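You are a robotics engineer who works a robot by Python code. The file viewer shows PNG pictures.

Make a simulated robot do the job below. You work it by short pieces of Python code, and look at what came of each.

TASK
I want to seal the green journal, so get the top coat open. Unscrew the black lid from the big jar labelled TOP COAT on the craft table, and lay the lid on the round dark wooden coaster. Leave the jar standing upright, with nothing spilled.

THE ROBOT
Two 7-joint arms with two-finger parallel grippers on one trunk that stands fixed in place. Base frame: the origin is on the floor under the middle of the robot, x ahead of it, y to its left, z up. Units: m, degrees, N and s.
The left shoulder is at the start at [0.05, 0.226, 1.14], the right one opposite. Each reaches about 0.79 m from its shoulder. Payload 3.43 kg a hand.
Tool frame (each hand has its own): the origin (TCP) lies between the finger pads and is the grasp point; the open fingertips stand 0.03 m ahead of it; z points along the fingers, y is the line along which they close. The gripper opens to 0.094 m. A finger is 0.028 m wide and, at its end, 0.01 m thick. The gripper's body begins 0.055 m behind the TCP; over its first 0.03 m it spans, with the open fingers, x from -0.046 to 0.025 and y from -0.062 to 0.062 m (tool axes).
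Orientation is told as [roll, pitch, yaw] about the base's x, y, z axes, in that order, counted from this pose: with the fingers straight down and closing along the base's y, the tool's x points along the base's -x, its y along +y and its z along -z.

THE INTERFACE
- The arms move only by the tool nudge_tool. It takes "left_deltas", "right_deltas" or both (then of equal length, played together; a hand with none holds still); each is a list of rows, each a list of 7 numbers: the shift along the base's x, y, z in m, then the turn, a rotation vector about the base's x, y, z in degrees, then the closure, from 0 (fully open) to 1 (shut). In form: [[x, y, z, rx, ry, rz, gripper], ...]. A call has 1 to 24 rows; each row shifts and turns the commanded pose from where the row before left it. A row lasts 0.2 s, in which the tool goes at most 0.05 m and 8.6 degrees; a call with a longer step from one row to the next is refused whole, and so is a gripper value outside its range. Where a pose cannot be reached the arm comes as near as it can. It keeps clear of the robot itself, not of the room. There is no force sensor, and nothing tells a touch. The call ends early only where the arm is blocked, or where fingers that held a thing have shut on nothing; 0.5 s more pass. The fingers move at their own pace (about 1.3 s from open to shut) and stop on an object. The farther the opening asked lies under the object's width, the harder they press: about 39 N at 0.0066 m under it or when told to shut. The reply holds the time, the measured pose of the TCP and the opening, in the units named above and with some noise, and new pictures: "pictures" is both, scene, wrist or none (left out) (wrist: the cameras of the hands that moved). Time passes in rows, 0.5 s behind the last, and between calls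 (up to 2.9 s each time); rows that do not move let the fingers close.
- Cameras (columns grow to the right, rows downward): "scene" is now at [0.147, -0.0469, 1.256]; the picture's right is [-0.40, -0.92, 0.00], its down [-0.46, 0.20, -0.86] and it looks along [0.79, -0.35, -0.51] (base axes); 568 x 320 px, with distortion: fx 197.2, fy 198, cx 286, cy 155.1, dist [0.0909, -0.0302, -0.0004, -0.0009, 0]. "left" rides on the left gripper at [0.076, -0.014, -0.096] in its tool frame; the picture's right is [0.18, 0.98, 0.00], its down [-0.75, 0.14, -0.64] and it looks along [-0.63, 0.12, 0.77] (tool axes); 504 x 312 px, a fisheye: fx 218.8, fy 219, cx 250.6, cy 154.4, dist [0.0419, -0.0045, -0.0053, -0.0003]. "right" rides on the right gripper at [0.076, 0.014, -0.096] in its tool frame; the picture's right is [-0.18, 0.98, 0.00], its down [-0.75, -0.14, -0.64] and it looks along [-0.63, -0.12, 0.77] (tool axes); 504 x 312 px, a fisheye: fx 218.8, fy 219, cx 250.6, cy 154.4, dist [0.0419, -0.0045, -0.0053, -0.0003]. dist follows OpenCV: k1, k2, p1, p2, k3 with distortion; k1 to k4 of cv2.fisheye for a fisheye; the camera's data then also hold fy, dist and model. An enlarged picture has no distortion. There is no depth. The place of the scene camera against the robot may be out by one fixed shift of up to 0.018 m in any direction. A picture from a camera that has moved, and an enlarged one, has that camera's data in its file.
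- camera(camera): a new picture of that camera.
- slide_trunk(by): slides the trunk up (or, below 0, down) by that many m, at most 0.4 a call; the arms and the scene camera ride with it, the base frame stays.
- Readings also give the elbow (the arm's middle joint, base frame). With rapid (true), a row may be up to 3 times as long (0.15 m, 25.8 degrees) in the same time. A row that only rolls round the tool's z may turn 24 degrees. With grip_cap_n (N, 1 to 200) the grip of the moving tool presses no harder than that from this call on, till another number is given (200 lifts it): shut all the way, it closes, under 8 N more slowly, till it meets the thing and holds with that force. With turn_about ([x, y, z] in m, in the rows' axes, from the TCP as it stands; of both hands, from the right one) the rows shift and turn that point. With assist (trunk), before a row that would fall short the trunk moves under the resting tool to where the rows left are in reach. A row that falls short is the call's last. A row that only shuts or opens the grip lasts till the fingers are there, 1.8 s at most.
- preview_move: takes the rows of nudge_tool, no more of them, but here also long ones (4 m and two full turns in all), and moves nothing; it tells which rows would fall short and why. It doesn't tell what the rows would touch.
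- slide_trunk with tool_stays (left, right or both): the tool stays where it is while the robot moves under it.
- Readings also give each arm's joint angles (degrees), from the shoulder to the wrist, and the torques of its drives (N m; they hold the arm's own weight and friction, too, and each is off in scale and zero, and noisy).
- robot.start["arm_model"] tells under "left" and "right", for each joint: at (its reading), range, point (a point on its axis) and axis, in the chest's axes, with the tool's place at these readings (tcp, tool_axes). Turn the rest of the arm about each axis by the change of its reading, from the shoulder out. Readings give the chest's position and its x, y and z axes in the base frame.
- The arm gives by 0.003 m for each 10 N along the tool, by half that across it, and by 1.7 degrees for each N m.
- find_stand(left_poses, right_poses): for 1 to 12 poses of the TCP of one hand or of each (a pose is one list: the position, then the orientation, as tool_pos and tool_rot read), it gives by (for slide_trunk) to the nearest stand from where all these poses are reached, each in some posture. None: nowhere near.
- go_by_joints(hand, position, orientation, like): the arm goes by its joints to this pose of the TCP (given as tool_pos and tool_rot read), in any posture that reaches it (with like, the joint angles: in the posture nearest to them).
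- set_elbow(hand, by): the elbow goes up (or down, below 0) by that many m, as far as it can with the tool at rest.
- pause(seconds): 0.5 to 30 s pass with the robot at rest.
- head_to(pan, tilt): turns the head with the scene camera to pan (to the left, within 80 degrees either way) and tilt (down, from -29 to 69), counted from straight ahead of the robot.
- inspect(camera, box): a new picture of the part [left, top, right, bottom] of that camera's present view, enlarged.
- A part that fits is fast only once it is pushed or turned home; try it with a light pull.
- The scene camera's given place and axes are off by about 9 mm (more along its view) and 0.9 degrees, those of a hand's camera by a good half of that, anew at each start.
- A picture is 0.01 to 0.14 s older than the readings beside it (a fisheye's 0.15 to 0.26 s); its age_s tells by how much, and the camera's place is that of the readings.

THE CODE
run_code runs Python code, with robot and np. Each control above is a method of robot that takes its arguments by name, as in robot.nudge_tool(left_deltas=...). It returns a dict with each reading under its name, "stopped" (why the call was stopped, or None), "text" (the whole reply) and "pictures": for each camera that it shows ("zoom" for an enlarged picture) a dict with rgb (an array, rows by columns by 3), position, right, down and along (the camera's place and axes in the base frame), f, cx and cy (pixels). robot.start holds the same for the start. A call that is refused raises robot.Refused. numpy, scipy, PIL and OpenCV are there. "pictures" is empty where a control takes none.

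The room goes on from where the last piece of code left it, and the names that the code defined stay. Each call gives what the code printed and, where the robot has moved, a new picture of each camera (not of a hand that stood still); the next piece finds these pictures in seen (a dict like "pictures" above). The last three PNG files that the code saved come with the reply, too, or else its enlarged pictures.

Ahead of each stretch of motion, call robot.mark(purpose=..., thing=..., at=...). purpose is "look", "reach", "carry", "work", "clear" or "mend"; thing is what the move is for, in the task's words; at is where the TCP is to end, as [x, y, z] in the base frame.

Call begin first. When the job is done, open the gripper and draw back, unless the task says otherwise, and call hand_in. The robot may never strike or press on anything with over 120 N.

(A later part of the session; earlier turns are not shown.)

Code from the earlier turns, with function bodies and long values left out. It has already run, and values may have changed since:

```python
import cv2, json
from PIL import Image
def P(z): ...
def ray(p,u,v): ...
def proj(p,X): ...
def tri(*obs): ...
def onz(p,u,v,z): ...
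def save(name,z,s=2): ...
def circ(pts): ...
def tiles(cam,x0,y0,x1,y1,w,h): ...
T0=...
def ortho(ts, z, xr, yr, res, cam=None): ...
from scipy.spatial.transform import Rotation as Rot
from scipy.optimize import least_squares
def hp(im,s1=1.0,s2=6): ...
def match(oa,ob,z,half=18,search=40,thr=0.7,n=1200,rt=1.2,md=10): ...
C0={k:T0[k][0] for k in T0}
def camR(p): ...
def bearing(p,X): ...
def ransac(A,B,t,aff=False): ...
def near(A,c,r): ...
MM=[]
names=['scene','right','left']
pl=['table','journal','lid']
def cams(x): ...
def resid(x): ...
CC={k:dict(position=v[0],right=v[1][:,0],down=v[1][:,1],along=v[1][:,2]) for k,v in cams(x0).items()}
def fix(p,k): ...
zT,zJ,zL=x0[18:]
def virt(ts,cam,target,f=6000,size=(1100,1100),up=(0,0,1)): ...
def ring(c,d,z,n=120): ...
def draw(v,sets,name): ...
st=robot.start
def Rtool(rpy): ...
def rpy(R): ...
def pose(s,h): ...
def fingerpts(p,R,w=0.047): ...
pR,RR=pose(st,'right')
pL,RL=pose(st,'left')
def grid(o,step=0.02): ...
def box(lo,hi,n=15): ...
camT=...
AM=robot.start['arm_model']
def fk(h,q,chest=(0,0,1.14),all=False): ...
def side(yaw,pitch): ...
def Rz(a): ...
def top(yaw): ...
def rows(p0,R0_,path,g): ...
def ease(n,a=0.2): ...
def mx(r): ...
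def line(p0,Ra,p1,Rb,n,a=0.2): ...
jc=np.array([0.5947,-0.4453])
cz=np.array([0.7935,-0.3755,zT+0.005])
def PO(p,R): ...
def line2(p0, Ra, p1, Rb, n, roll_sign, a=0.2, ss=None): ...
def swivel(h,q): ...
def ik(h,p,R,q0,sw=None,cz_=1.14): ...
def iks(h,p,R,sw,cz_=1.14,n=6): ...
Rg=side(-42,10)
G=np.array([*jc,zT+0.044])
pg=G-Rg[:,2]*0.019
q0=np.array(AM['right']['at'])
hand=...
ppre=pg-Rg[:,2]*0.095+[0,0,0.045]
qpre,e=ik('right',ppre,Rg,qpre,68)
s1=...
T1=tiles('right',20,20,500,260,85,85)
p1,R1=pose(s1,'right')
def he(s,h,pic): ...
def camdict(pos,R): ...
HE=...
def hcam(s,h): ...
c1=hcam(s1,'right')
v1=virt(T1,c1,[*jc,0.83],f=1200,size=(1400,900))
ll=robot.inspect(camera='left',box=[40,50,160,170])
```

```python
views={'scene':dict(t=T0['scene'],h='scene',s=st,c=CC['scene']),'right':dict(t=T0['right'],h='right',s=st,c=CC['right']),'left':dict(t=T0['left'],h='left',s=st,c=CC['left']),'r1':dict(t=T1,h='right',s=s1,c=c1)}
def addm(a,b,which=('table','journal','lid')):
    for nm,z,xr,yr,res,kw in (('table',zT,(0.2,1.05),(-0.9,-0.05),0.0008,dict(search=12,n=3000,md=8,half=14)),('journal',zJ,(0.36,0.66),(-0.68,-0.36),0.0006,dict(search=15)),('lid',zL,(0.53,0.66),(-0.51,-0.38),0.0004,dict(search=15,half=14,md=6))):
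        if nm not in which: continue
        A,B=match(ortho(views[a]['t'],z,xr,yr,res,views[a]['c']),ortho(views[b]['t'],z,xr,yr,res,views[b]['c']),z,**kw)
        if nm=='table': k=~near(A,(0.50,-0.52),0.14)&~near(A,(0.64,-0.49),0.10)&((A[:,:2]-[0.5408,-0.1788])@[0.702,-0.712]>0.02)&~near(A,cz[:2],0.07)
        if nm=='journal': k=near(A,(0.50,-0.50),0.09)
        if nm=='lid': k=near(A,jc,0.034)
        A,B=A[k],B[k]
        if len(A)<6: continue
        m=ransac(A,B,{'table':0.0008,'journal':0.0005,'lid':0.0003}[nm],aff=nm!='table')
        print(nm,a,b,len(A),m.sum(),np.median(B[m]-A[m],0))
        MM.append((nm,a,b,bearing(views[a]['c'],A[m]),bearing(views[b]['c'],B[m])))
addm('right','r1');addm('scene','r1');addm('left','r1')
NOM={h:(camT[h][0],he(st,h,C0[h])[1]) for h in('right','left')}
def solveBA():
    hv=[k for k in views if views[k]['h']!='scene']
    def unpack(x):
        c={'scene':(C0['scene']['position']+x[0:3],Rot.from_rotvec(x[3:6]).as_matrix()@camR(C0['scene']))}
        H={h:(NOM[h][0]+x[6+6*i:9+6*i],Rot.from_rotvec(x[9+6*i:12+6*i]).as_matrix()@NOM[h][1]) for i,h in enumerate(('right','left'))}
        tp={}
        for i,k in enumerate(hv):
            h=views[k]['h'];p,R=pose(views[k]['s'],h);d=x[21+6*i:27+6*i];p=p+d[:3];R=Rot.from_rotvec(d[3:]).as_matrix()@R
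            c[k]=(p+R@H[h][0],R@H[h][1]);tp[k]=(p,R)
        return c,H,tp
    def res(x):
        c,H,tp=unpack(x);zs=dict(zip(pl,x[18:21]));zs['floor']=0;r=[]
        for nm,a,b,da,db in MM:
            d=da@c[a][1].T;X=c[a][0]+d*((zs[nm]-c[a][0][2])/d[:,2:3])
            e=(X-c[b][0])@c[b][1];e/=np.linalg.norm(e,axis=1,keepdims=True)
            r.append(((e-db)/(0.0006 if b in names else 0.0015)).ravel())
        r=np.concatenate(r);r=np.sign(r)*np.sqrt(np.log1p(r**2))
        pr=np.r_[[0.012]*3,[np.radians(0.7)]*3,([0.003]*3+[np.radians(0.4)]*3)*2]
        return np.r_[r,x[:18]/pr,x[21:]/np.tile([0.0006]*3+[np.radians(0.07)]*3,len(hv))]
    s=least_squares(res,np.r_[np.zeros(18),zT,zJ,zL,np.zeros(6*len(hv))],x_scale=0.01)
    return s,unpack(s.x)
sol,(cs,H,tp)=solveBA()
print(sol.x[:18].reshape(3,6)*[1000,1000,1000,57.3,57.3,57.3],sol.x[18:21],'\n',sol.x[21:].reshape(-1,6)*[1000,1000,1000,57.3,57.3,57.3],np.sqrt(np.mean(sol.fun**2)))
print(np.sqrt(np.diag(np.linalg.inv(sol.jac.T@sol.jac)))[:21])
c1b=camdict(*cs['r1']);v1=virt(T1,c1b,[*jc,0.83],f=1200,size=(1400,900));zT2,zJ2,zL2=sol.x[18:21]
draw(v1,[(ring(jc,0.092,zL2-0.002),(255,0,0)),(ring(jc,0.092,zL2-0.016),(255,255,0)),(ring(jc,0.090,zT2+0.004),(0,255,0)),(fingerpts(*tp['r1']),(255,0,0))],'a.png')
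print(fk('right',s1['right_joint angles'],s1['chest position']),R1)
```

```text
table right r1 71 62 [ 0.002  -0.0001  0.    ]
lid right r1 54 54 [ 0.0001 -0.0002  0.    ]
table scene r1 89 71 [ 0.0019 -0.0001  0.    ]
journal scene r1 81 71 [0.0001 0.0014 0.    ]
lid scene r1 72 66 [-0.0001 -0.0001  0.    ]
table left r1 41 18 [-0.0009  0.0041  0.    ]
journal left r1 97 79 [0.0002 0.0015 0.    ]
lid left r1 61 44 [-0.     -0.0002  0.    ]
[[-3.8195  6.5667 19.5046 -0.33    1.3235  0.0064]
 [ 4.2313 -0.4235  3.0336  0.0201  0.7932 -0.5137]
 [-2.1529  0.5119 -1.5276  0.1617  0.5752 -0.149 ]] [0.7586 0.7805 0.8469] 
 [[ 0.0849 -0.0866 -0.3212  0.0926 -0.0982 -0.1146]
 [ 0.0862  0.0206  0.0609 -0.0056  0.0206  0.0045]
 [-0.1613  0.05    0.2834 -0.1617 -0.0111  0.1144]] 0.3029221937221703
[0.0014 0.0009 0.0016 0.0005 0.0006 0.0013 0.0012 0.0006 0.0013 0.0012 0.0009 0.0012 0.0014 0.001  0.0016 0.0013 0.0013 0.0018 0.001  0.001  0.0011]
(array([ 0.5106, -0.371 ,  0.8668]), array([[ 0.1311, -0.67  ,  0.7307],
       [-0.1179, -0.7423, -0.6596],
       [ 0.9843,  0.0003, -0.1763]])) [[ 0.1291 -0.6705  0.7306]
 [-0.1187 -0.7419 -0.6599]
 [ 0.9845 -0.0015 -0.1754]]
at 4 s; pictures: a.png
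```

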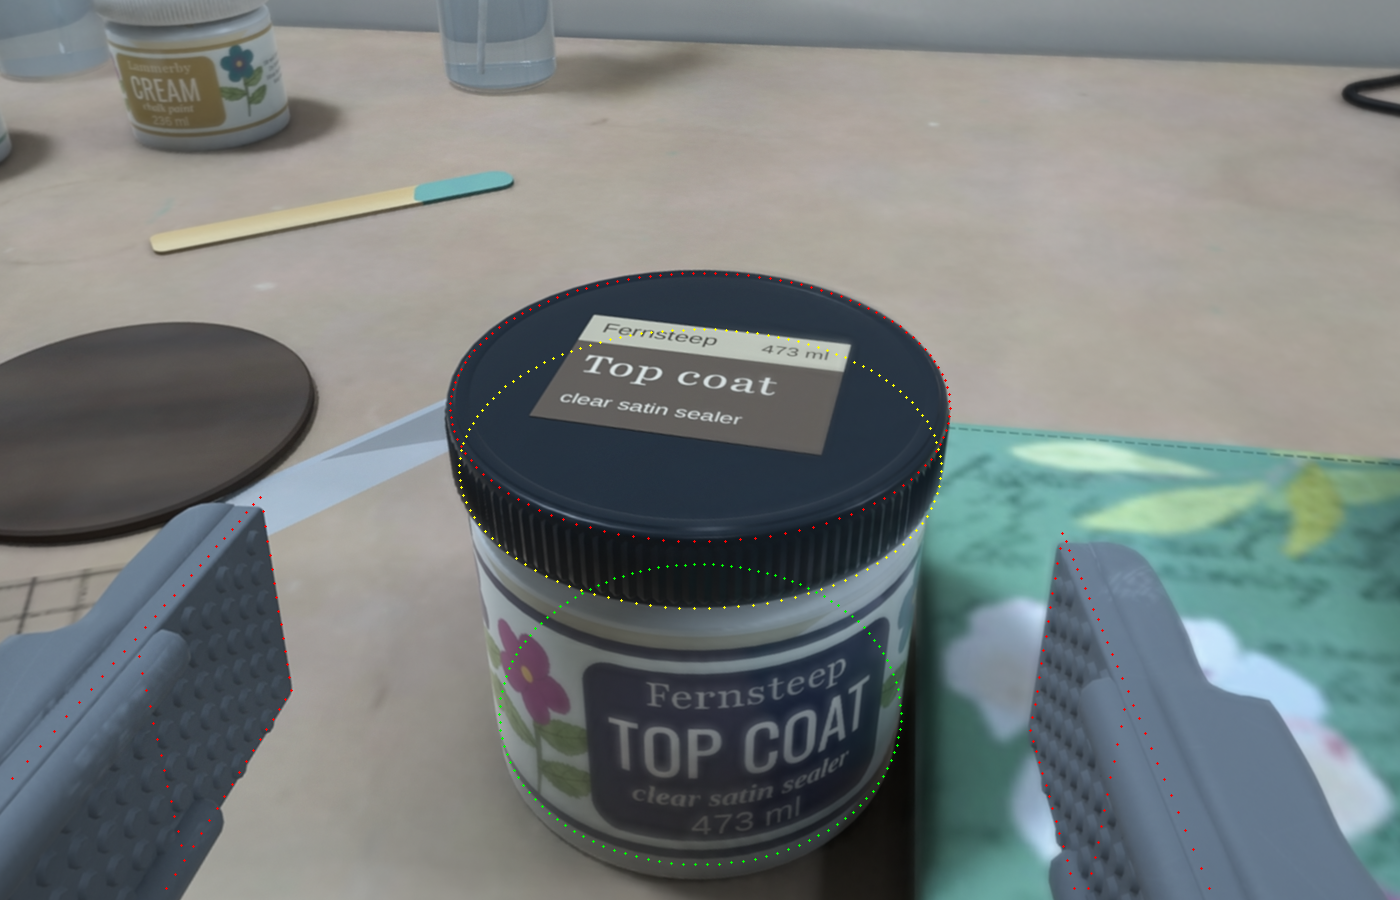

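```python
HE=H;zT,zJ,zL=sol.x[18:21]
for k in views: views[k]['c']=camdict(*cs[k])
CC={k:views[k]['c'] for k in names}
jc=np.array([0.5951,-0.4449]);G=np.array([*jc,zT+0.044]);pg=G-Rg[:,2]*0.018
cmd={'right':(ppre.copy(),Rg.copy()),'left':(pL.copy(),top(0))}
def show(s):
    for h in('left','right'): print(h,s[h+'_tool_pos'],s[h+'_tool_rot'],'open',s[h+'_opening'],'q',s[h+'_joint angles'],'tq',s[h+'_joint torques'],'el',s[h+'_elbow'],'err mm',((pose(s,h)[0]-cmd[h][0])*1000).round(1),'deg',Rot.from_matrix(pose(s,h)[1]@cmd[h][1].T).as_rotvec(degrees=True).round(2))
    print('t',s['time'],'stopped',s['stopped'],'chest',s['chest position'])
def mk(right=None,left=None,gr=0,gl=0):
    kw={}
    if right is not None: kw['right_deltas']=rows(*cmd['right'],right,gr)
    if left is not None: kw['left_deltas']=rows(*cmd['left'],left,gl)
    return kw
def go(right=None,left=None,gr=0,gl=0,force=False,**o):
    kw=mk(right,left,gr,gl);print({k:mx(v) for k,v in kw.items()})
    pv=robot.preview_move(**kw)['text']
    if 'row ' in pv and 'short' in pv and not force: raise RuntimeError(pv)
    s=robot.nudge_tool(**kw,**o)
    if right is not None: cmd['right']=right[-1]
    if left is not None: cmd['left']=left[-1]
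    show(s)
    if s['stopped']: print(s['text'])
    return s
def bez(ps,s):
    ps=[np.array(p,float) for p in ps]
    while len(ps)>1: ps=[a+(b-a)*s for a,b in zip(ps,ps[1:])]
    return ps[0]
fw=np.array([np.cos(np.radians(-42)),np.sin(np.radians(-42)),0])
pn=pg-fw*0.024
path=[(bez([ppre,pn-fw*0.035,pn],s),Rg) for s in ease(7,0.3)]
print(robot.preview_move(**mk(path))['text'])
robot.mark(purpose='reach',thing='big jar labelled TOP COAT',at=[*map(float,pg)])
s2=go(path)
T2=tiles('right',90,20,430,260,85,85);c2=hcam(s2,'right')
v2=virt(T2,c2,[*jc,0.815],f=1100,size=(1400,1100))
draw(v2,[(ring(jc,0.092,zL-0.002),(255,0,0)),(ring(jc,0.092,zL-0.016),(255,255,0)),(ring(jc,0.090,zT+0.044),(0,255,0)),(fingerpts(*pose(s2,'right')),(255,0,0))],'a.png')
```

```text
every row is in reach
{'right_deltas': (7, np.float64(0.0228), np.float64(0.0))}
left [0.3446, -0.0415, 1.1241] [0.0, 0.1, 0.1] open 0.0941 q [117.2, 8.4, -86.4, 94.9, -62.4, 94.8, -91.4] tq [10.8, 2.26, 4.76, -3.08, 0.04, -0.04, 0.14] el [0.3162, 0.25, 1.2809] err mm [0.  0.  0.1] deg [-0.   0.1  0.1]
right [0.5629, -0.4175, 0.805] [-0.4, 79.9, 137.5] open 0.094 q [28.5, 41.3, -52.6, 79.4, -35.6, -69.1, -75.6] tq [10.54, 4.67, 4.93, 3.92, -0.83, -0.29, -0.09] el [0.1708, -0.4158, 0.9324] err mm [-1.2 -0.5 -0.7] deg [ 0.12  0.03 -0.11]
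t 6.2 stopped None chest [0.0001, -0.0004, 1.1398]
at 6 s; pictures: scene, right, a.png
```

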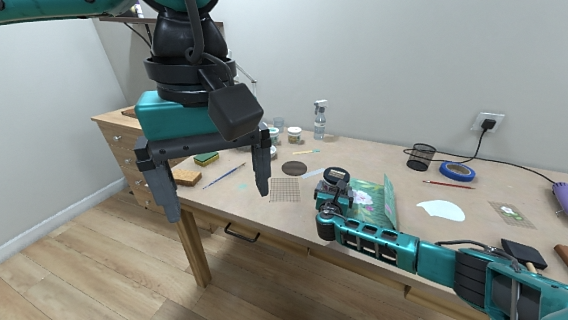

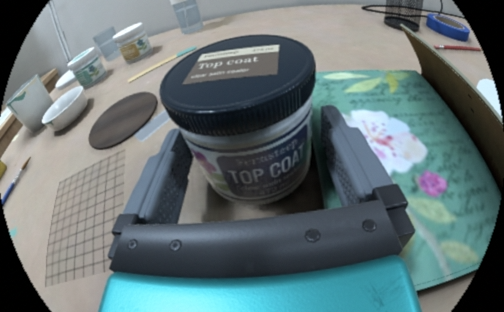

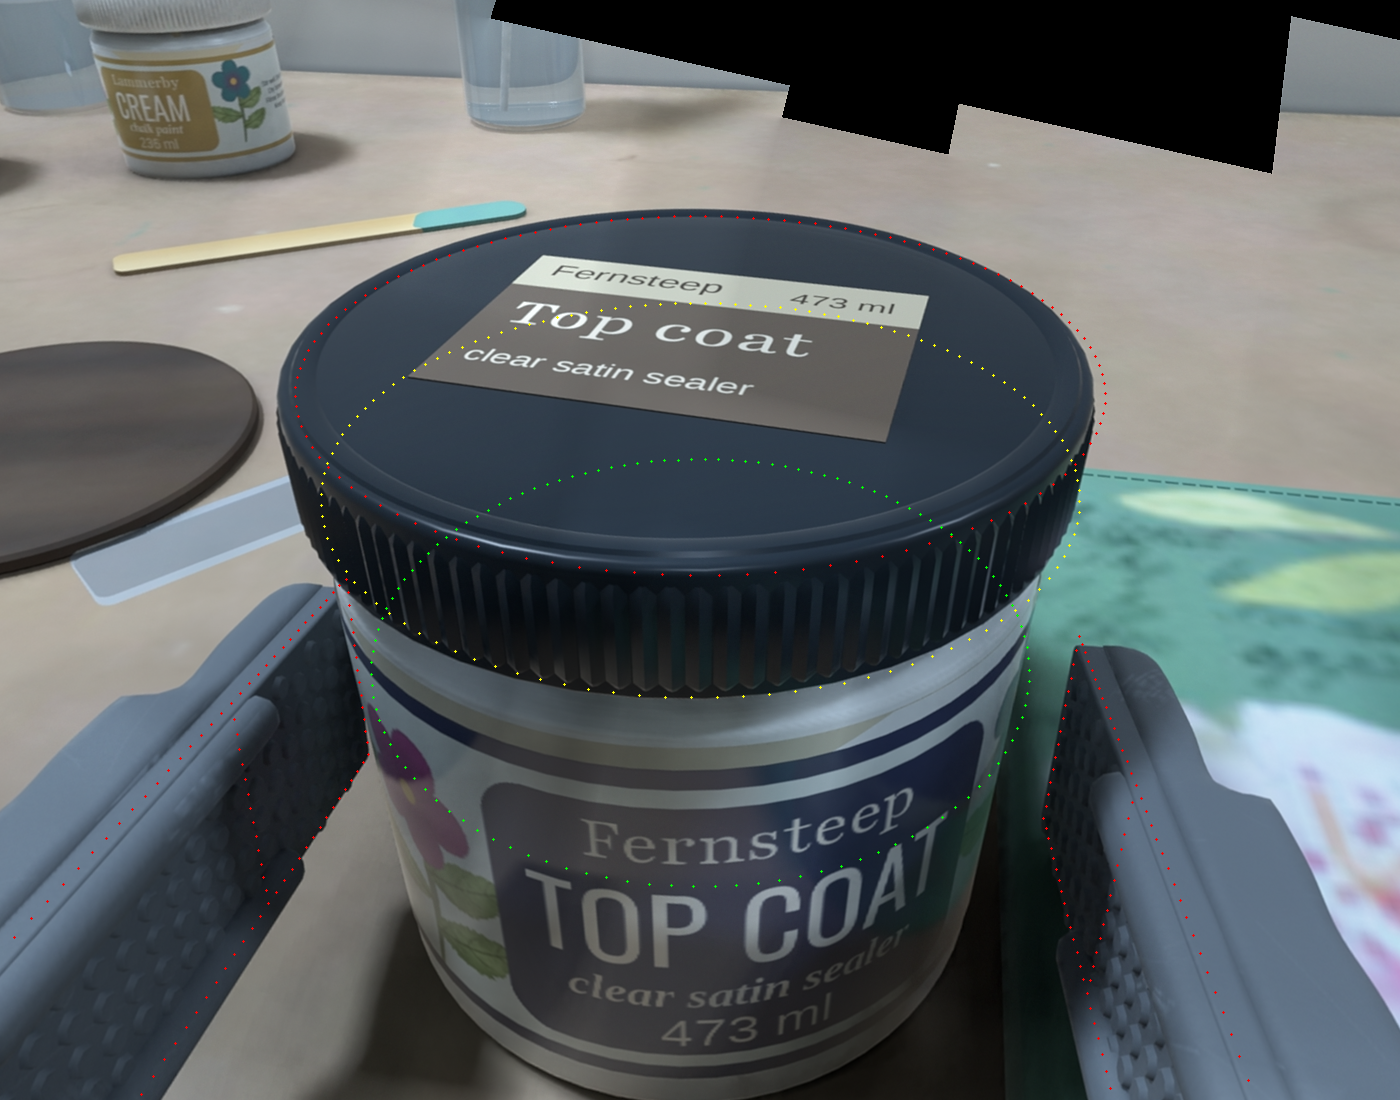

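```python
cam_=robot.camera(camera='right');print(cam_['text']);print(cam_.keys());print(cam_['pictures']['right']['position'],T2[0]['position'])
T2b=tiles('right',90,20,430,260,85,85)
v2=virt(T2b,c2,[*jc,0.815],f=1100,size=(1400,1100))
draw(v2,[(ring(jc,0.092,zL-0.002),(255,0,0)),(ring(jc,0.092,zL-0.016),(255,255,0)),(ring(jc,0.090,zT+0.044),(0,255,0)),(fingerpts(*pose(s2,'right')),(255,0,0))],'a.png')
print(fk('right',s2['right_joint angles'],s2['chest position'])[0],he(s2,'right',T2[0])[0],pn)
```

```text
taken
dict_keys(['stopped', 'text', 'taken', 'pictures'])
[ 0.4933 -0.3738  0.8975] [ 0.4933 -0.3738  0.8975]
[ 0.5638 -0.4181  0.8051] [ 0.0769  0.0141 -0.0959] [ 0.5641 -0.417   0.8057]
at 6 s; pictures: a.png
```

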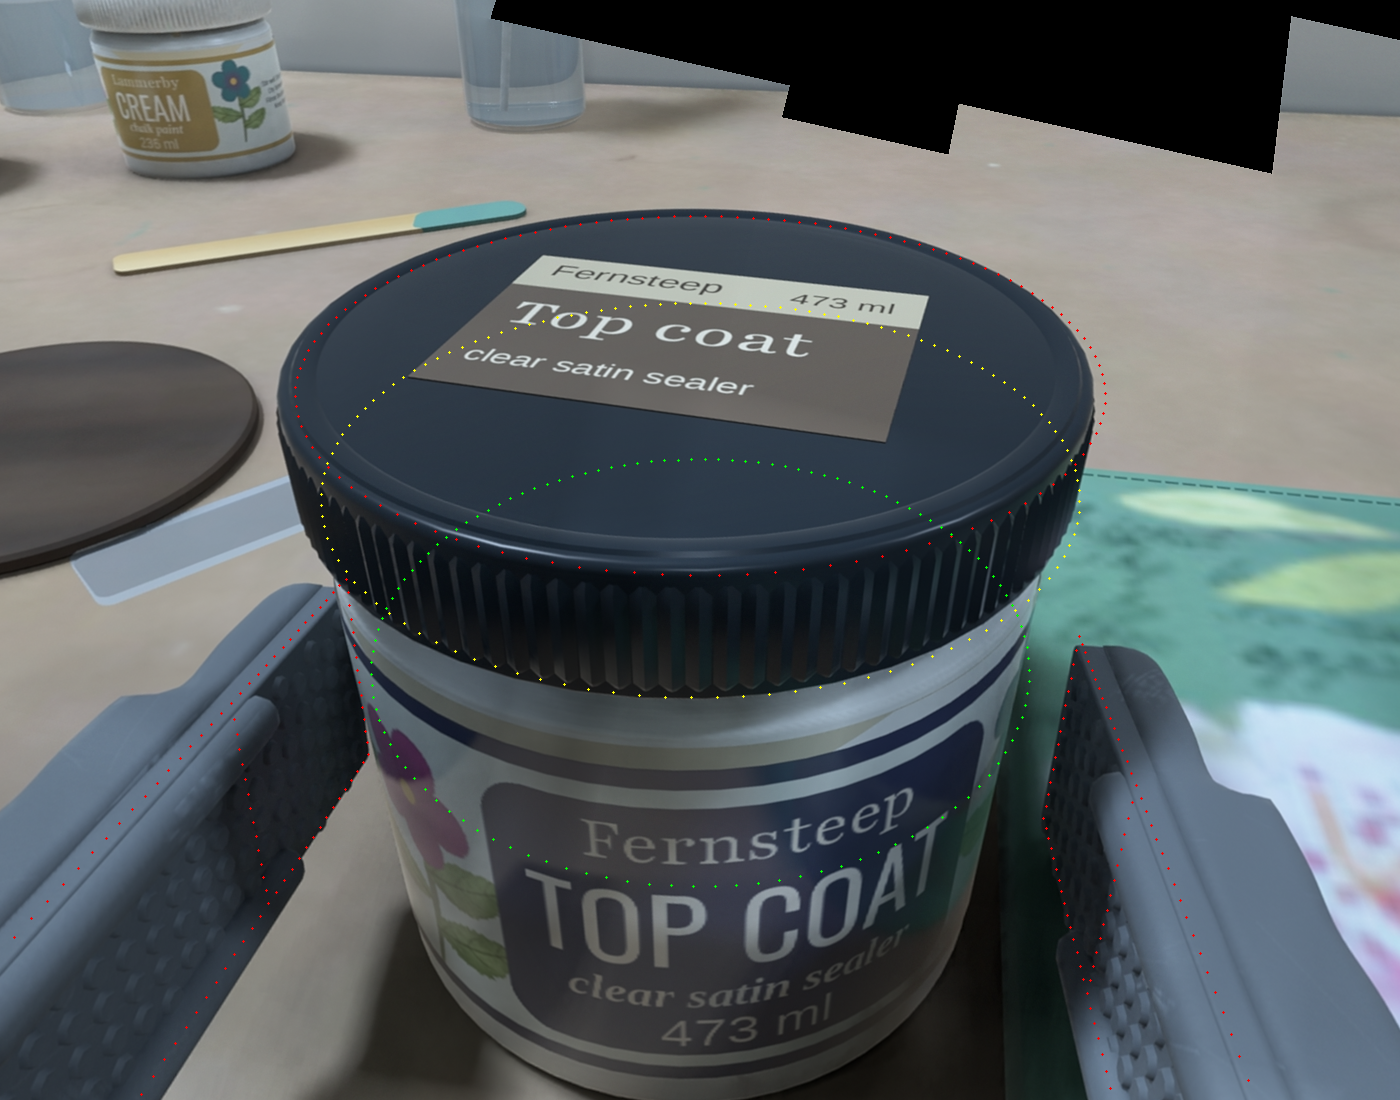

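```python
views['r2']=dict(t=T2b,h='right',s=s2,c=c2)
addm('r1','r2');addm('scene','r2');addm('left','r2',('journal','lid'))
sol,(cs,H,tp)=solveBA()
print(sol.x[:18].reshape(3,6)*[1000,1000,1000,57.3,57.3,57.3],sol.x[18:21],'\n',sol.x[21:].reshape(-1,6)*[1000,1000,1000,57.3,57.3,57.3],np.sqrt(np.mean(sol.fun**2)))
def crop(v,boxes,name,s=3,gam=0.6):
    ims=[]
    for x0,y0,x1,y1 in boxes:
        im=cv2.resize((255*(v['rgb'][y0:y1,x0:x1]/255.)**gam).astype(np.uint8),None,fx=s,fy=s,interpolation=cv2.INTER_CUBIC)
        for x in range(-(-x0//20)*20,x1,20): im[::8,int((x-x0+.5)*s)]=(255,0,0);cv2.putText(im,str(x),(int((x-x0)*s),12),0,0.4,(255,255,0))
        for y in range(-(-y0//20)*20,y1,20): im[int((y-y0+.5)*s),::8]=(255,0,0);cv2.putText(im,str(y),(0,int((y-y0)*s)),0,0.4,(255,255,0))
        ims.append(im)
    Image.fromarray(np.hstack(ims)).save(name)
crop(v2,[(260,560,460,960),(920,560,1120,960)],'a.png')
```

```text
table r1 r2 33 23 [0.0015 0.0013 0.    ]
journal r1 r2 42 37 [0.0017 0.0013 0.    ]
lid r1 r2 54 54 [0.0006 0.0015 0.    ]
table scene r2 46 40 [0.0003 0.001  0.    ]
journal scene r2 57 55 [0.0016 0.0013 0.    ]
lid scene r2 70 70 [0.0005 0.0015 0.    ]
journal left r2 66 57 [0.0017 0.0013 0.    ]
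lid left r2 53 41 [0.0005 0.0015 0.    ]
[[-4.7067  6.8345 19.8495 -0.3483  1.2951  0.0782]
 [ 4.8754 -0.1143  2.5004  0.006   0.7546 -0.5345]
 [-1.3985  0.8386 -1.8612  0.1775  0.547  -0.2212]] [0.759  0.781  0.8476] 
 [[ 0.2445 -0.1336 -0.4482  0.0582 -0.0871 -0.0651]
 [ 0.056   0.0337  0.0743 -0.0064  0.0193  0.0064]
 [ 0.3199  0.5004  0.1568 -0.1801 -0.0688  0.1928]
 [-0.6084 -0.417   0.3342  0.0581  0.0388 -0.121 ]] 0.28541514243568666
at 6 s; pictures: a.png
```

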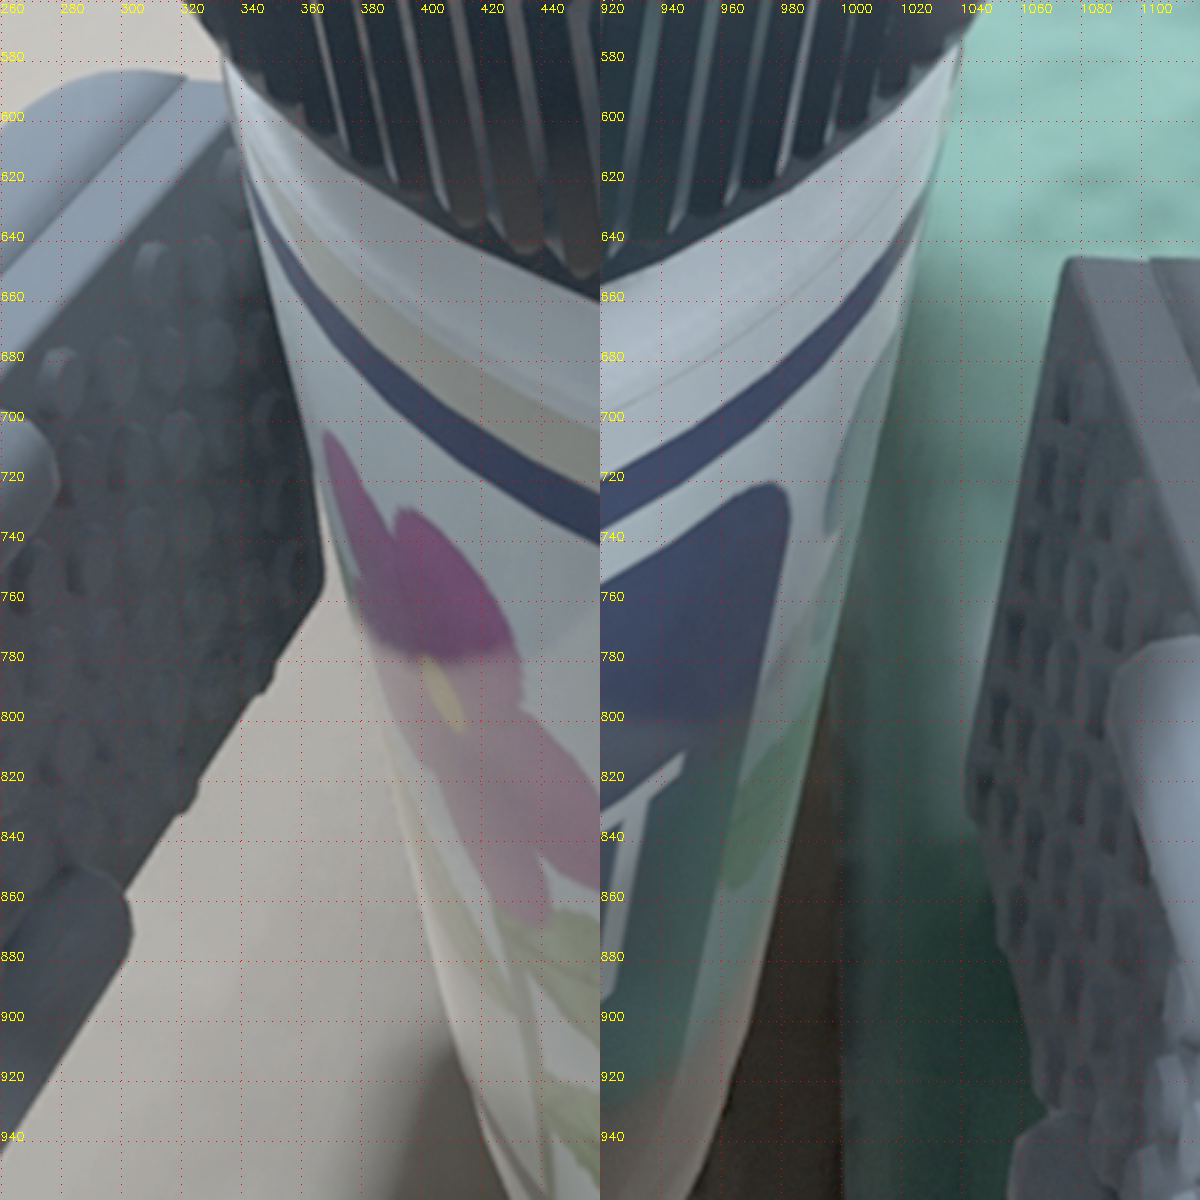

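```python
def cylfit(v,pts,c0,d=None):
    def f(x):
        r=[]
        for u_,w_ in pts:
            o,dd=ray(v,u_,w_);n=np.array([-dd[1],dd[0]]);n/=np.linalg.norm(n)
            r.append(abs((c0+x[0]*lat-o[:2])@n)-x[1]/2)
        return np.array(r)*1000
    s=least_squares(f,[0,0.09]);return s.x,s.fun
lat=np.array([-fw[1],fw[0]])
print(cylfit(v2,[(348,650),(410,905),(1016,690),(980,850)],jc), (jc-pose(s2,'right')[0][:2])@lat)
s2c=robot.pause(seconds=0.5);show(s2c)
T2c=tiles('right',90,20,430,260,85,85)
v2c=virt(T2c,c2,[*jc,0.815],f=1100,size=(1400,1100))
def shift(a,b,box):
    x0,y0,x1,y1=box;A=hp(a['rgb'])[y0:y1,x0:x1];B=hp(b['rgb'])[y0:y1,x0:x1]
    return np.round(cv2.phaseCorrelate(A.astype(float),B.astype(float),cv2.createHanningWindow(A.shape[::-1],cv2.CV_64F))[0],2)
print(shift(v2,v2c,(450,750,950,1000)),shift(v2,v2c,(450,250,950,450)),T2c[0]['position'],T2b[0]['position'])
crop(v2c,[(260,560,460,960),(920,560,1120,960)],'a.png',2)
```

```text
(array([0.0017, 0.0902]), array([ 0.0251, -0.0251,  0.0203, -0.0203])) 0.0011838373066746107
left [0.3446, -0.0415, 1.124] [0.0, 0.1, 0.1] open 0.0941 q [117.2, 8.4, -86.4, 94.9, -62.4, 94.8, -91.4] tq [10.78, 1.95, 4.93, -3.3, 0.02, -0.05, 0.16] el [0.3162, 0.25, 1.2809] err mm [0. 0. 0.] deg [-0.   0.1  0.1]
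right [0.5629, -0.4171, 0.8051] [-0.5, 79.9, 137.4] open 0.094 q [28.5, 41.3, -52.6, 79.5, -35.5, -69.1, -75.6] tq [9.89, 5.22, 4.97, 3.6, -0.89, -0.2, -0.02] el [0.1708, -0.4158, 0.9324] err mm [-1.2 -0.1 -0.6] deg [ 0.13  0.02 -0.11]
t 6.7 stopped None chest [0.0001, -0.0004, 1.1398]
[ 8.98 -0.53] [8.81 1.07] [ 0.4933 -0.3735  0.8976] [ 0.4933 -0.3738  0.8975]
at 7 s; pictures: scene, a.png
```

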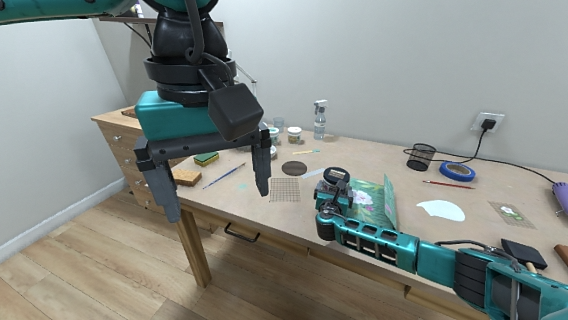

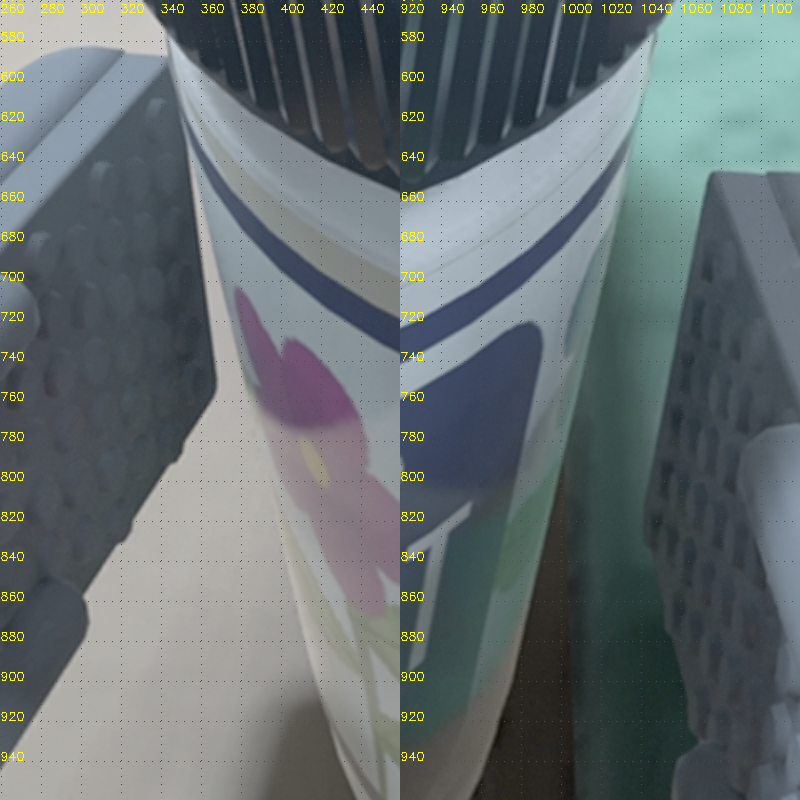

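```python
MM=[m for m in MM if 'r2' not in m[1:3]]
views['r2']=dict(t=T2c,h='right',s=s2c,c=hcam(s2c,'right'))
addm('r1','r2');addm('scene','r2');addm('left','r2',('journal','lid'))
sol,(cs,H,tp)=solveBA()
print(sol.x[:18].reshape(3,6)*[1000,1000,1000,57.3,57.3,57.3],sol.x[18:21],'\n',sol.x[21:].reshape(-1,6)*[1000,1000,1000,57.3,57.3,57.3])
lat3=np.array([*lat,0])
pg2=pg+lat3*0.0018+fw*0.0005
path=[(bez([pn,pn+lat3*0.0028+fw*0.006,pg2],s),Rg) for s in ease(6,0.3)]+[(pg2,Rg)]
s3=go(path)
T3=tiles('right',90,0,430,260,85,85);c3=hcam(s3,'right')
v3=virt(T3,c3,[*jc,0.815],f=1000,size=(1400,1100))
draw(v3,[(ring(jc,0.092,zL-0.002),(255,0,0)),(ring(jc,0.092,zL-0.016),(255,255,0)),(ring(jc,0.090,zT+0.044),(0,255,0)),(fingerpts(*pose(s3,'right')),(255,0,0))],'a.png')
```

```text
table r1 r2 38 26 [0.0014 0.0006 0.    ]
journal r1 r2 43 37 [0.0012 0.001  0.    ]
lid r1 r2 54 54 [-0.0001  0.0011  0.    ]
table scene r2 45 40 [-0.0001  0.0003  0.    ]
journal scene r2 58 55 [0.0011 0.001  0.    ]
lid scene r2 74 73 [-0.0002  0.0011  0.    ]
journal left r2 68 56 [0.0012 0.001  0.    ]
lid left r2 53 41 [-0.0002  0.0011  0.    ]
[[-4.7856  6.7938 19.9176 -0.3481  1.2918  0.0626]
 [ 5.0249 -0.217   2.4533  0.0114  0.7457 -0.5326]
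 [-1.3278  0.7733 -1.9287  0.1782  0.5436 -0.2063]] [0.7591 0.781  0.8476] 
 [[ 0.24   -0.1319 -0.4442  0.0641 -0.0816 -0.0785]
 [ 0.0532  0.031   0.077  -0.0064  0.0192  0.0059]
 [ 0.1593  0.2161  0.0633 -0.1889 -0.0776  0.1717]
 [-0.4402 -0.1316  0.4295  0.0618  0.0601 -0.0916]]
{'right_deltas': (7, np.float64(0.0065), np.float64(0.0))}
left [0.3446, -0.0415, 1.1241] [0.0, 0.1, 0.1] open 0.0941 q [117.2, 8.4, -86.4, 94.9, -62.4, 94.8, -91.4] tq [11.09, 2.24, 4.82, -2.99, 0.03, -0.04, 0.13] el [0.3162, 0.25, 1.2809] err mm [0.  0.  0.1] deg [-0.   0.1  0.1]
right [0.5823, -0.4306, 0.8066] [-0.6, 79.9, 137.4] open 0.094 q [31.2, 39.9, -52.4, 73.4, -35.4, -64.9, -75.2] tq [10.79, 5.42, 4.89, 3.85, -0.75, -0.26, -0.07] el [0.1863, -0.4065, 0.9373] err mm [-1.2  1.4  0.9] deg [ 0.14  0.   -0.01]
t 8.3 stopped None chest [0.0001, -0.0004, 1.1398]
at 8 s; pictures: scene, right, a.png
```

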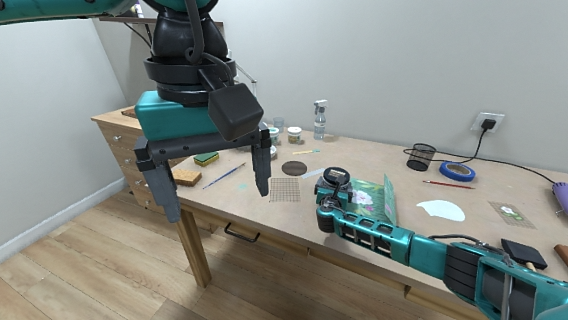

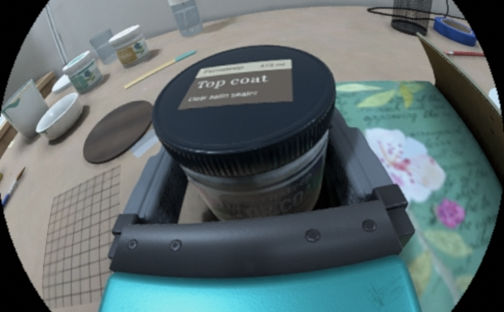

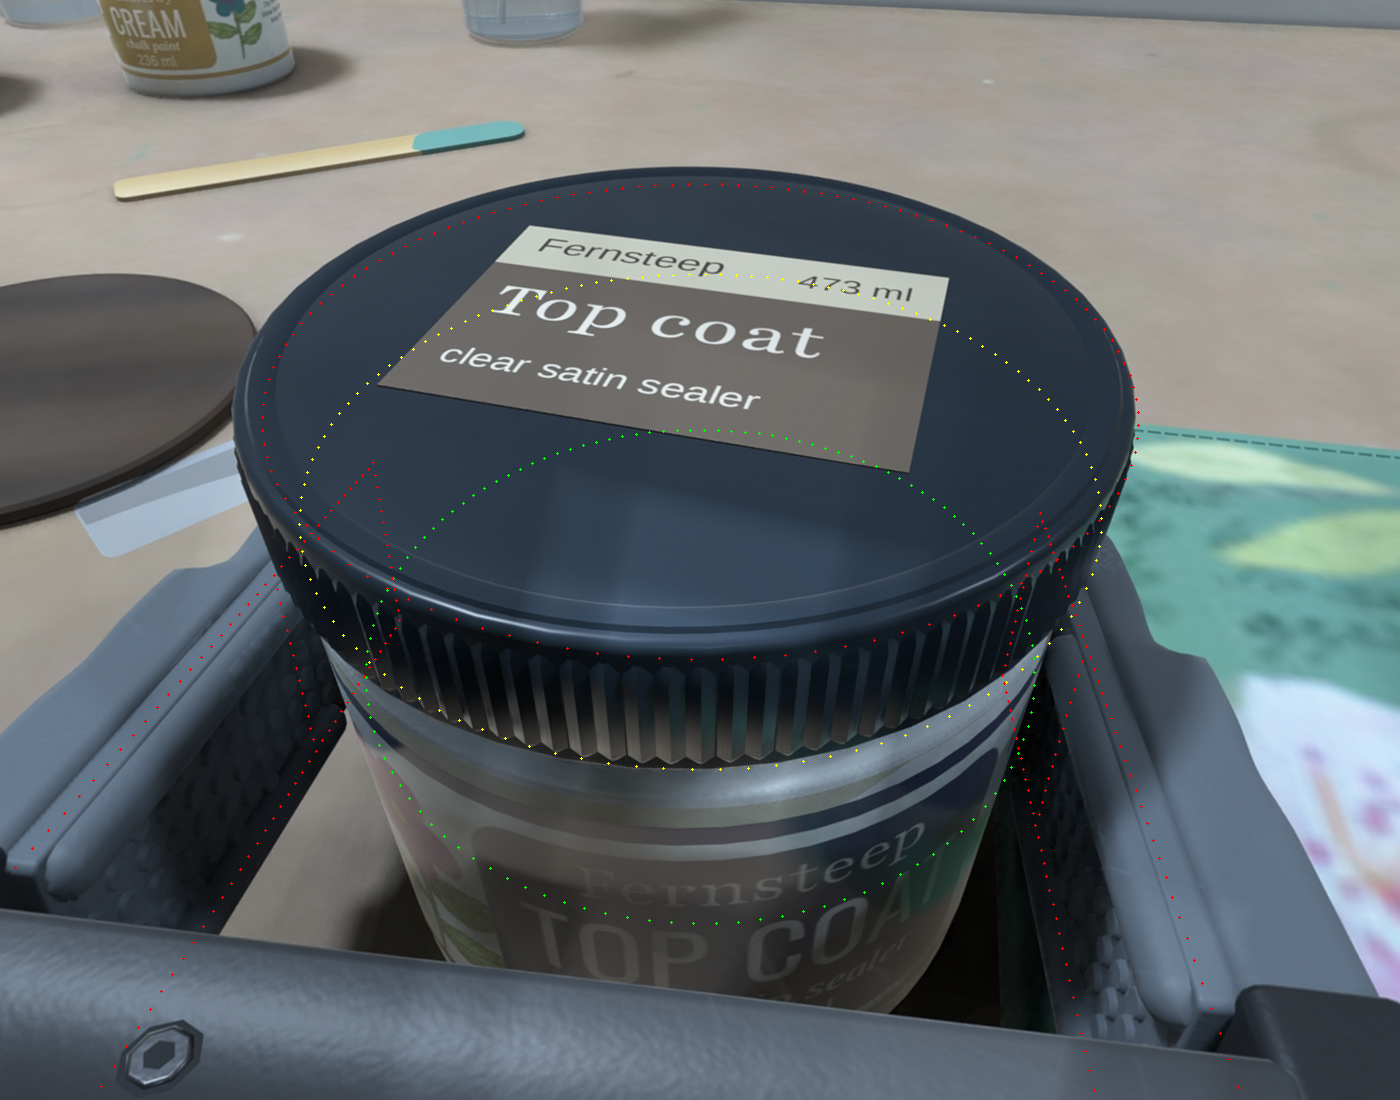

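```python
# template of the lid top from view r2
c2b=hcam(s2c,'right');c2b=camdict(*cs['r2']);zLb=sol.x[20]
o2=ortho(T2c,zLb,(0.535,0.655),(-0.505,-0.385),0.00012,c2b)
o1=ortho(T1,zLb,(0.535,0.655),(-0.505,-0.385),0.00012,camdict(*cs['r1']))
Image.fromarray(grid(((255*(o2[0]/255.)**0.6).astype(np.uint8),o2[1],o2[2]),0.01)).save('a.png')
```

```text
at 8 s; pictures: a.png
```

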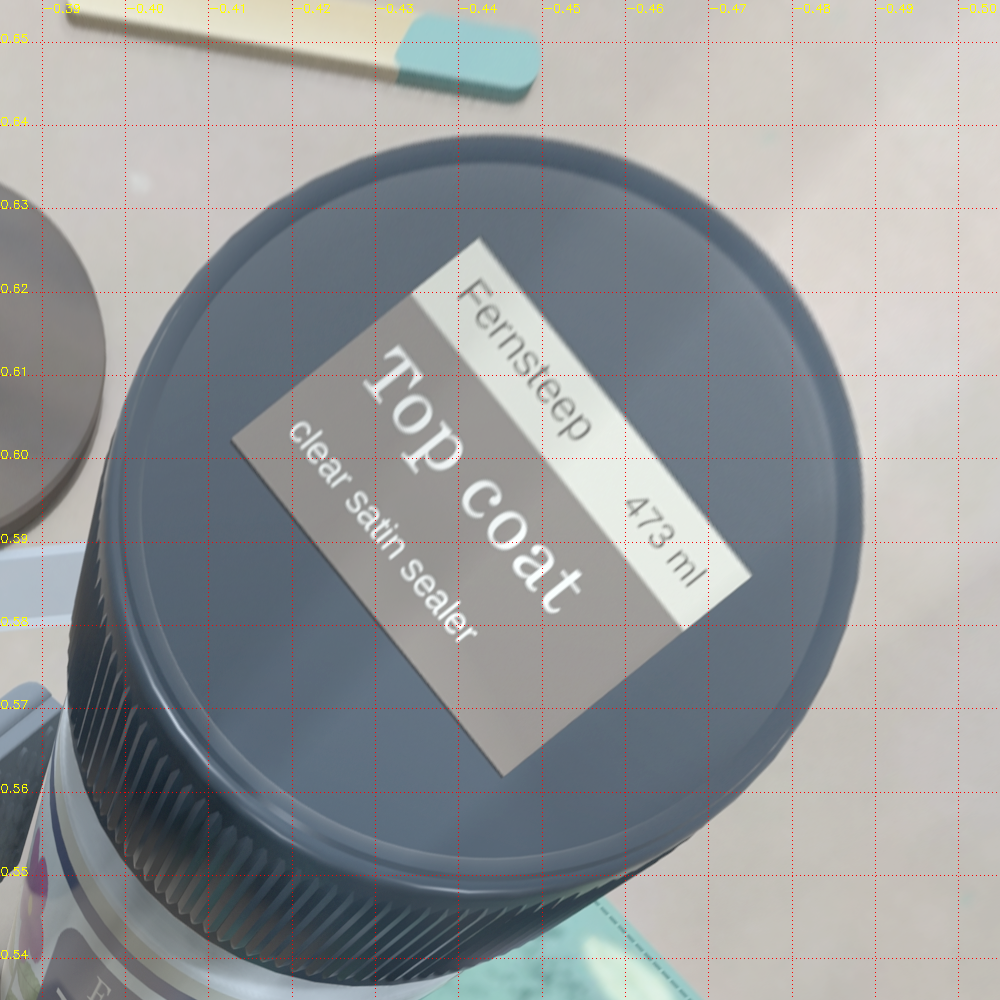

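```python
from scipy.ndimage import map_coordinates
HE=H;zT,zJ,zL=sol.x[18:21]
for k in views: views[k]['c']=camdict(*cs[k])
CC={k:views[k]['c'] for k in names}
jc=np.array([0.5942,-0.44395])
TG=np.log(cv2.cvtColor(o2[0],cv2.COLOR_RGB2GRAY).astype(np.float32)+20)
uu,vv=np.meshgrid(np.arange(180,800,3),np.arange(190,820,3))
e1=np.array([273,337.])/433.7;e2=np.array([-e1[1],e1[0]])
du=np.stack([uu-491.3,vv-507],-1);mk_=(np.abs(du@e1)<240)&(np.abs(du@e2)<183)
uu,vv=uu[mk_],vv[mk_];LP=np.c_[-(vv-507)*0.00012,-(uu-491.3)*0.00012,np.zeros(len(uu))]
def lidpose(ts,cam,p0,Rl,dof6=True,search=0.012,yaws=(0,)):
    d=np.linalg.norm(p0-cam['position']);v=virt(ts,cam,p0,f=d/0.00016,size=(800,800));I=np.log(cv2.cvtColor(v['rgb'],cv2.COLOR_RGB2GRAY).astype(np.float32)+20)
    def nz(a): return (a-a.mean())/(a.std()+1e-9)
    def samp(Ib,p,R,k=1): uv=proj(v,p+LP[::k]@R.T);return map_coordinates(Ib,[uv[:,1],uv[:,0]],order=1,mode='nearest')
    Ib=cv2.GaussianBlur(I,(0,0),5);Tb=nz(cv2.GaussianBlur(TG,(0,0),8)[vv,uu][::13]);best=(-9,)
    for yw in yaws:
        for a in np.arange(-search,search+1e-6,0.002):
            for b in np.arange(-search,search+1e-6,0.002):
                c=(nz(samp(Ib,p0+[a,b,0],Rz(yw)@Rl,13))*Tb).mean()
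                if c>best[0]: best=(c,p0+[a,b,0],Rz(yw)@Rl)
    _,p,R=best
    for sg in (5,2,1):
        Ib=cv2.GaussianBlur(I,(0,0),sg);Tb=nz(cv2.GaussianBlur(TG,(0,0),sg*1.5)[vv,uu])
        def up(x): return p+x[:3]*0.001,Rot.from_rotvec(x[3:]*([1,1,1] if dof6 else [0,0,1]),degrees=True).as_matrix()@R
        s=least_squares(lambda x:nz(samp(Ib,*up(x-1)))-Tb,np.ones(6),diff_step=0.02,loss='soft_l1',f_scale=0.3)
        p,R=up(s.x-1)
    return p,R,float(1-np.mean(s.fun**2)/2),v
def inhand(s,h,p,R):
    a,A=pose(s,h);return A.T@(p-a),A.T@R
def rv(R): return Rot.from_matrix(R).as_rotvec(degrees=True).round(2)
for ts,s in ((T1,s1),(T2c,s2c),(T3,s3)):
    p,R,c,v=lidpose(ts,hcam(s,'right'),np.array([*jc,zL]),np.eye(3));print(p,rv(R),c,'grip pt in tool',inhand(s,'right',p-[0,0,0.044],R)[0])
```

```text
[ 0.5938 -0.4444  0.8471] [ 0.26  0.09 -0.16] 0.9833970069885254 grip pt in tool [-0.0447 -0.0005  0.1208]
[ 0.5948 -0.4438  0.8471] [-0.08 -0.11  0.1 ] 0.9946427941322327 grip pt in tool [ 0.0053 -0.0015  0.0413]
[ 0.5942 -0.4426  0.8492] [ 0.04 -0.14  0.31] 0.9788287281990051 grip pt in tool [0.0016 0.0009 0.0168]
at 8 s; pictures: none, as the robot has not moved
```

```python
def rpose(Gp,yaw,pit=10,dz=0.018): R=side(yaw,pit);return np.array(Gp)-R[:,2]*dz,R
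for Mx,My,Mz,yw in ((0.45,-0.13,0.87,20),(0.46,-0.12,0.87,25),(0.42,-0.15,0.87,20)):
    Gm=np.array([Mx,My,Mz]);pr,Rr=rpose(Gm,yw)
    for y2 in (yw,yw-45):
        q,e=ik('right',*rpose(Gm,y2),np.array([25,45,-55,99,-33,-50,-80.]),72);print('R',y2,q.round(0),round(e,3))
    pl_=Gm+[0,0,0.044+0.015]
    q,e=ik('left',pl_,top(0),np.array(AM['left']['at']),105);print('L',q.round(0),round(e,3))
    y0=-165-q[6]
    Rp=[(pg2+[0,0,0.06],Rg),(pr,Rr)];Lp=[(pL,top(y0/2)),(pl_+[0,0,0.1],top(y0))]
    Rp+=[(pr,Rr)];Lp+=[(pl_,top(y0))]
    for k in range(1,19): Rp.append((pr,Rr));Lp.append((pl_,top(y0+20*k)))
    print(y0,robot.preview_move(**mk(Rp,Lp,0,0))['text'])
```

```text
R 20 [ 23.  54. -68. 125. -44. -46. -88.] 0.0
R -25 [  48.   25.  -95.  112.  -31. -115.  -79.] 0.017
L [  96.  -13. -103.   61.  -78.   80. -108.] 0.0
-56.909698952447314 left hand would fall short: row 21 (row 21: the arm would meet the robot's body; short by 0.0 m and 11.0 degrees; another posture of the arm reaches the last pose; with assist the robot looks for a place from which the rows are in reach)
R 25 [ 23.  53. -65. 122. -42. -38. -90.] 0.0
R -20 [  51.   26.  -99.  113.  -28. -111.  -77.] 0.0
L [  96.  -11. -103.   60.  -78.   80. -110.] 0.0
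-55.18058140126257 left hand would fall short: row 21 (row 21: joint 2, 7 at its end (1 is at the shoulder); short by 0.001 m and 9.0 degrees; another posture of the arm reaches the last pose; with assist the robot looks for a place from which the rows are in reach)
R 20 [  9.  58. -58. 129. -49. -43. -88.] 0.0
R -25 [  40.   29.  -92.  119.  -39. -115.  -84.] 0.034
L [  96.  -15. -102.   64.  -78.   80. -103.] 0.0
-62.38395605473774 left hand would fall short: row 21 (row 21: joint 2, 7 at its end (1 is at the shoulder); short by 0.0 m and 13.0 degrees; another posture of the arm reaches the last pose; with assist the robot looks for a place from which the rows are in reach)
at 8 s; pictures: scene
```

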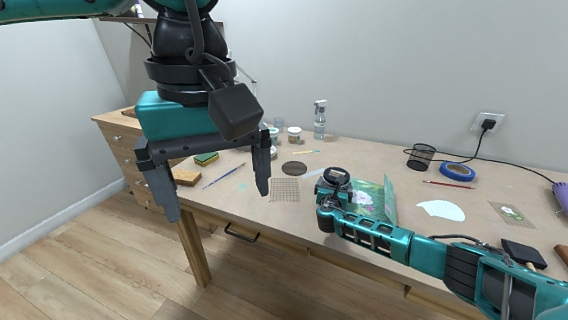

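```python
s4=go([cmd['right']],gr=1)
T4=tiles('right',130,20,370,200,85,85)
p,R,c,v=lidpose(T4,hcam(s4,'right'),np.array([*jc,zL]),np.eye(3));print(p,rv(R),c,'grip pt in tool',inhand(s4,'right',p-[0,0,0.044],R)[0])
JH=inhand(s4,'right',p,R)
```

```text
{'right_deltas': (1, np.float64(0.0), np.float64(0.0))}
left [0.3446, -0.0415, 1.124] [0.0, 0.1, 0.1] open 0.0941 q [117.2, 8.4, -86.4, 94.9, -62.4, 94.8, -91.4] tq [10.86, 2.26, 4.79, -3.03, 0.06, -0.02, 0.15] el [0.3162, 0.25, 1.2809] err mm [0. 0. 0.] deg [-0.   0.1  0.1]
right [0.5822, -0.4309, 0.8067] [-0.4, 79.9, 137.5] open 0.0873 q [31.2, 40.0, -52.4, 73.5, -35.3, -64.9, -75.3] tq [10.82, 5.15, 4.99, 3.71, -0.78, -0.13, -0.04] el [0.1831, -0.4085, 0.9391] err mm [-1.3  1.1  1. ] deg [ 0.12  0.03 -0.11]
t 9.3 stopped None chest [0.0001, -0.0004, 1.1398]
[ 0.5948 -0.4422  0.8489] [ 0.06 -0.11  0.22] 0.9805031418800354 grip pt in tool [ 0.0012 -0.0001  0.017 ]
at 9 s; pictures: scene, right, 262_zoom.png, 263_zoom.png, 264_zoom.png
```

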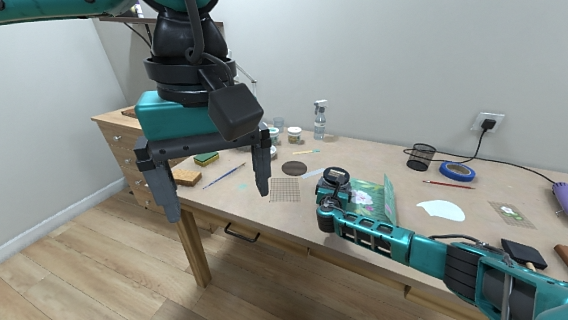

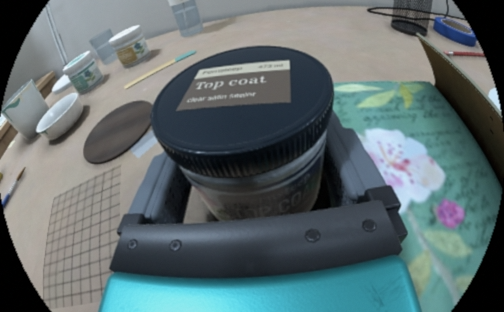

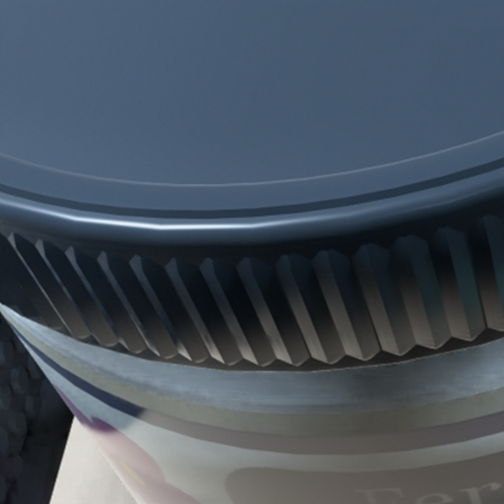

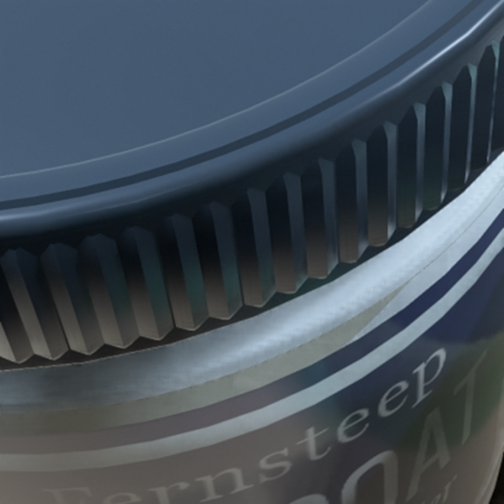

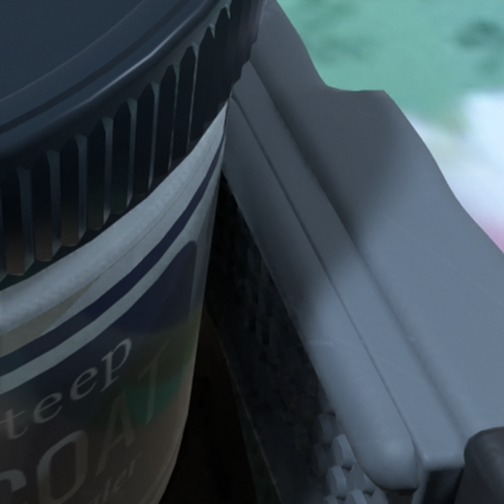

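```python
G0=pg2+Rg[:,2]*0.017
Gm=np.array([0.46,-0.13,0.88]);YM=22;y0=-59
lidtop=Gm+[0,0,0.0445]
plh=lidtop+[0,0,0.03+0.02]
n=18;ss=ease(n,0.3)
sm=lambda t:np.clip(t,0,1)**2*(3-2*np.clip(t,0,1))
Rp=[rpose(bez([G0,G0+[0,0,0.10],Gm+[0.05,-0.12,0],Gm],s),-42+(YM+42)*np.clip((s-0.06)/0.94,0,1),10,0.017) for s in ss]
Lp=[(bez([pL,np.r_[plh[:2],pL[2]-0.03],plh],s),top(y0*s)) for s in ss]
Rp.append(Rp[-1]);Lp.append(Lp[-1])
handL=hand*[1,-1,1]
print([round(float(np.linalg.norm((a[0]+hand@a[1].T)[:,None]-(b[0]+handL@b[1].T)[None],axis=2).min()),3) for a,b in zip(Rp,Lp)])
robot.mark(purpose='carry',thing='big jar labelled TOP COAT',at=[*map(float,Rp[-1][0])])
s5=go(Rp,Lp,1,0)
```

```text
[0.265, 0.256, 0.239, 0.218, 0.193, 0.167, 0.148, 0.135, 0.121, 0.105, 0.081, 0.063, 0.038, 0.026, 0.023, 0.015, 0.01, 0.008, 0.008]
{'right_deltas': (19, np.float64(0.0347), np.float64(5.39)), 'left_deltas': (19, np.float64(0.0196), np.float64(4.67))}
left [0.4613, -0.1307, 0.9751] [0.0, 0.3, -58.9] open 0.0941 q [96.4, -13.0, -94.9, 57.0, -81.3, 88.3, -169.3] tq [12.89, 0.64, 4.45, -1.54, 0.04, -0.01, 0.18] el [0.3392, 0.1376, 1.1735] err mm [ 1.3 -0.7  0.6] deg [0.26 0.15 0.1 ]
right [0.4444, -0.1358, 0.8821] [-1.0, 79.9, -159.1] open 0.0873 q [23.1, 54.0, -65.3, 124.0, -40.5, -42.1, -90.5] tq [8.15, 3.84, 6.18, 5.97, -1.1, 0.1, 0.03] el [0.1324, -0.4615, 0.9693] err mm [-0.1  0.5 -0.9] deg [ 0.13  0.16 -0.12]
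t 13.4 stopped None chest [0.0003, -0.0005, 1.1406]
at 13 s; pictures: scene, right, left
```

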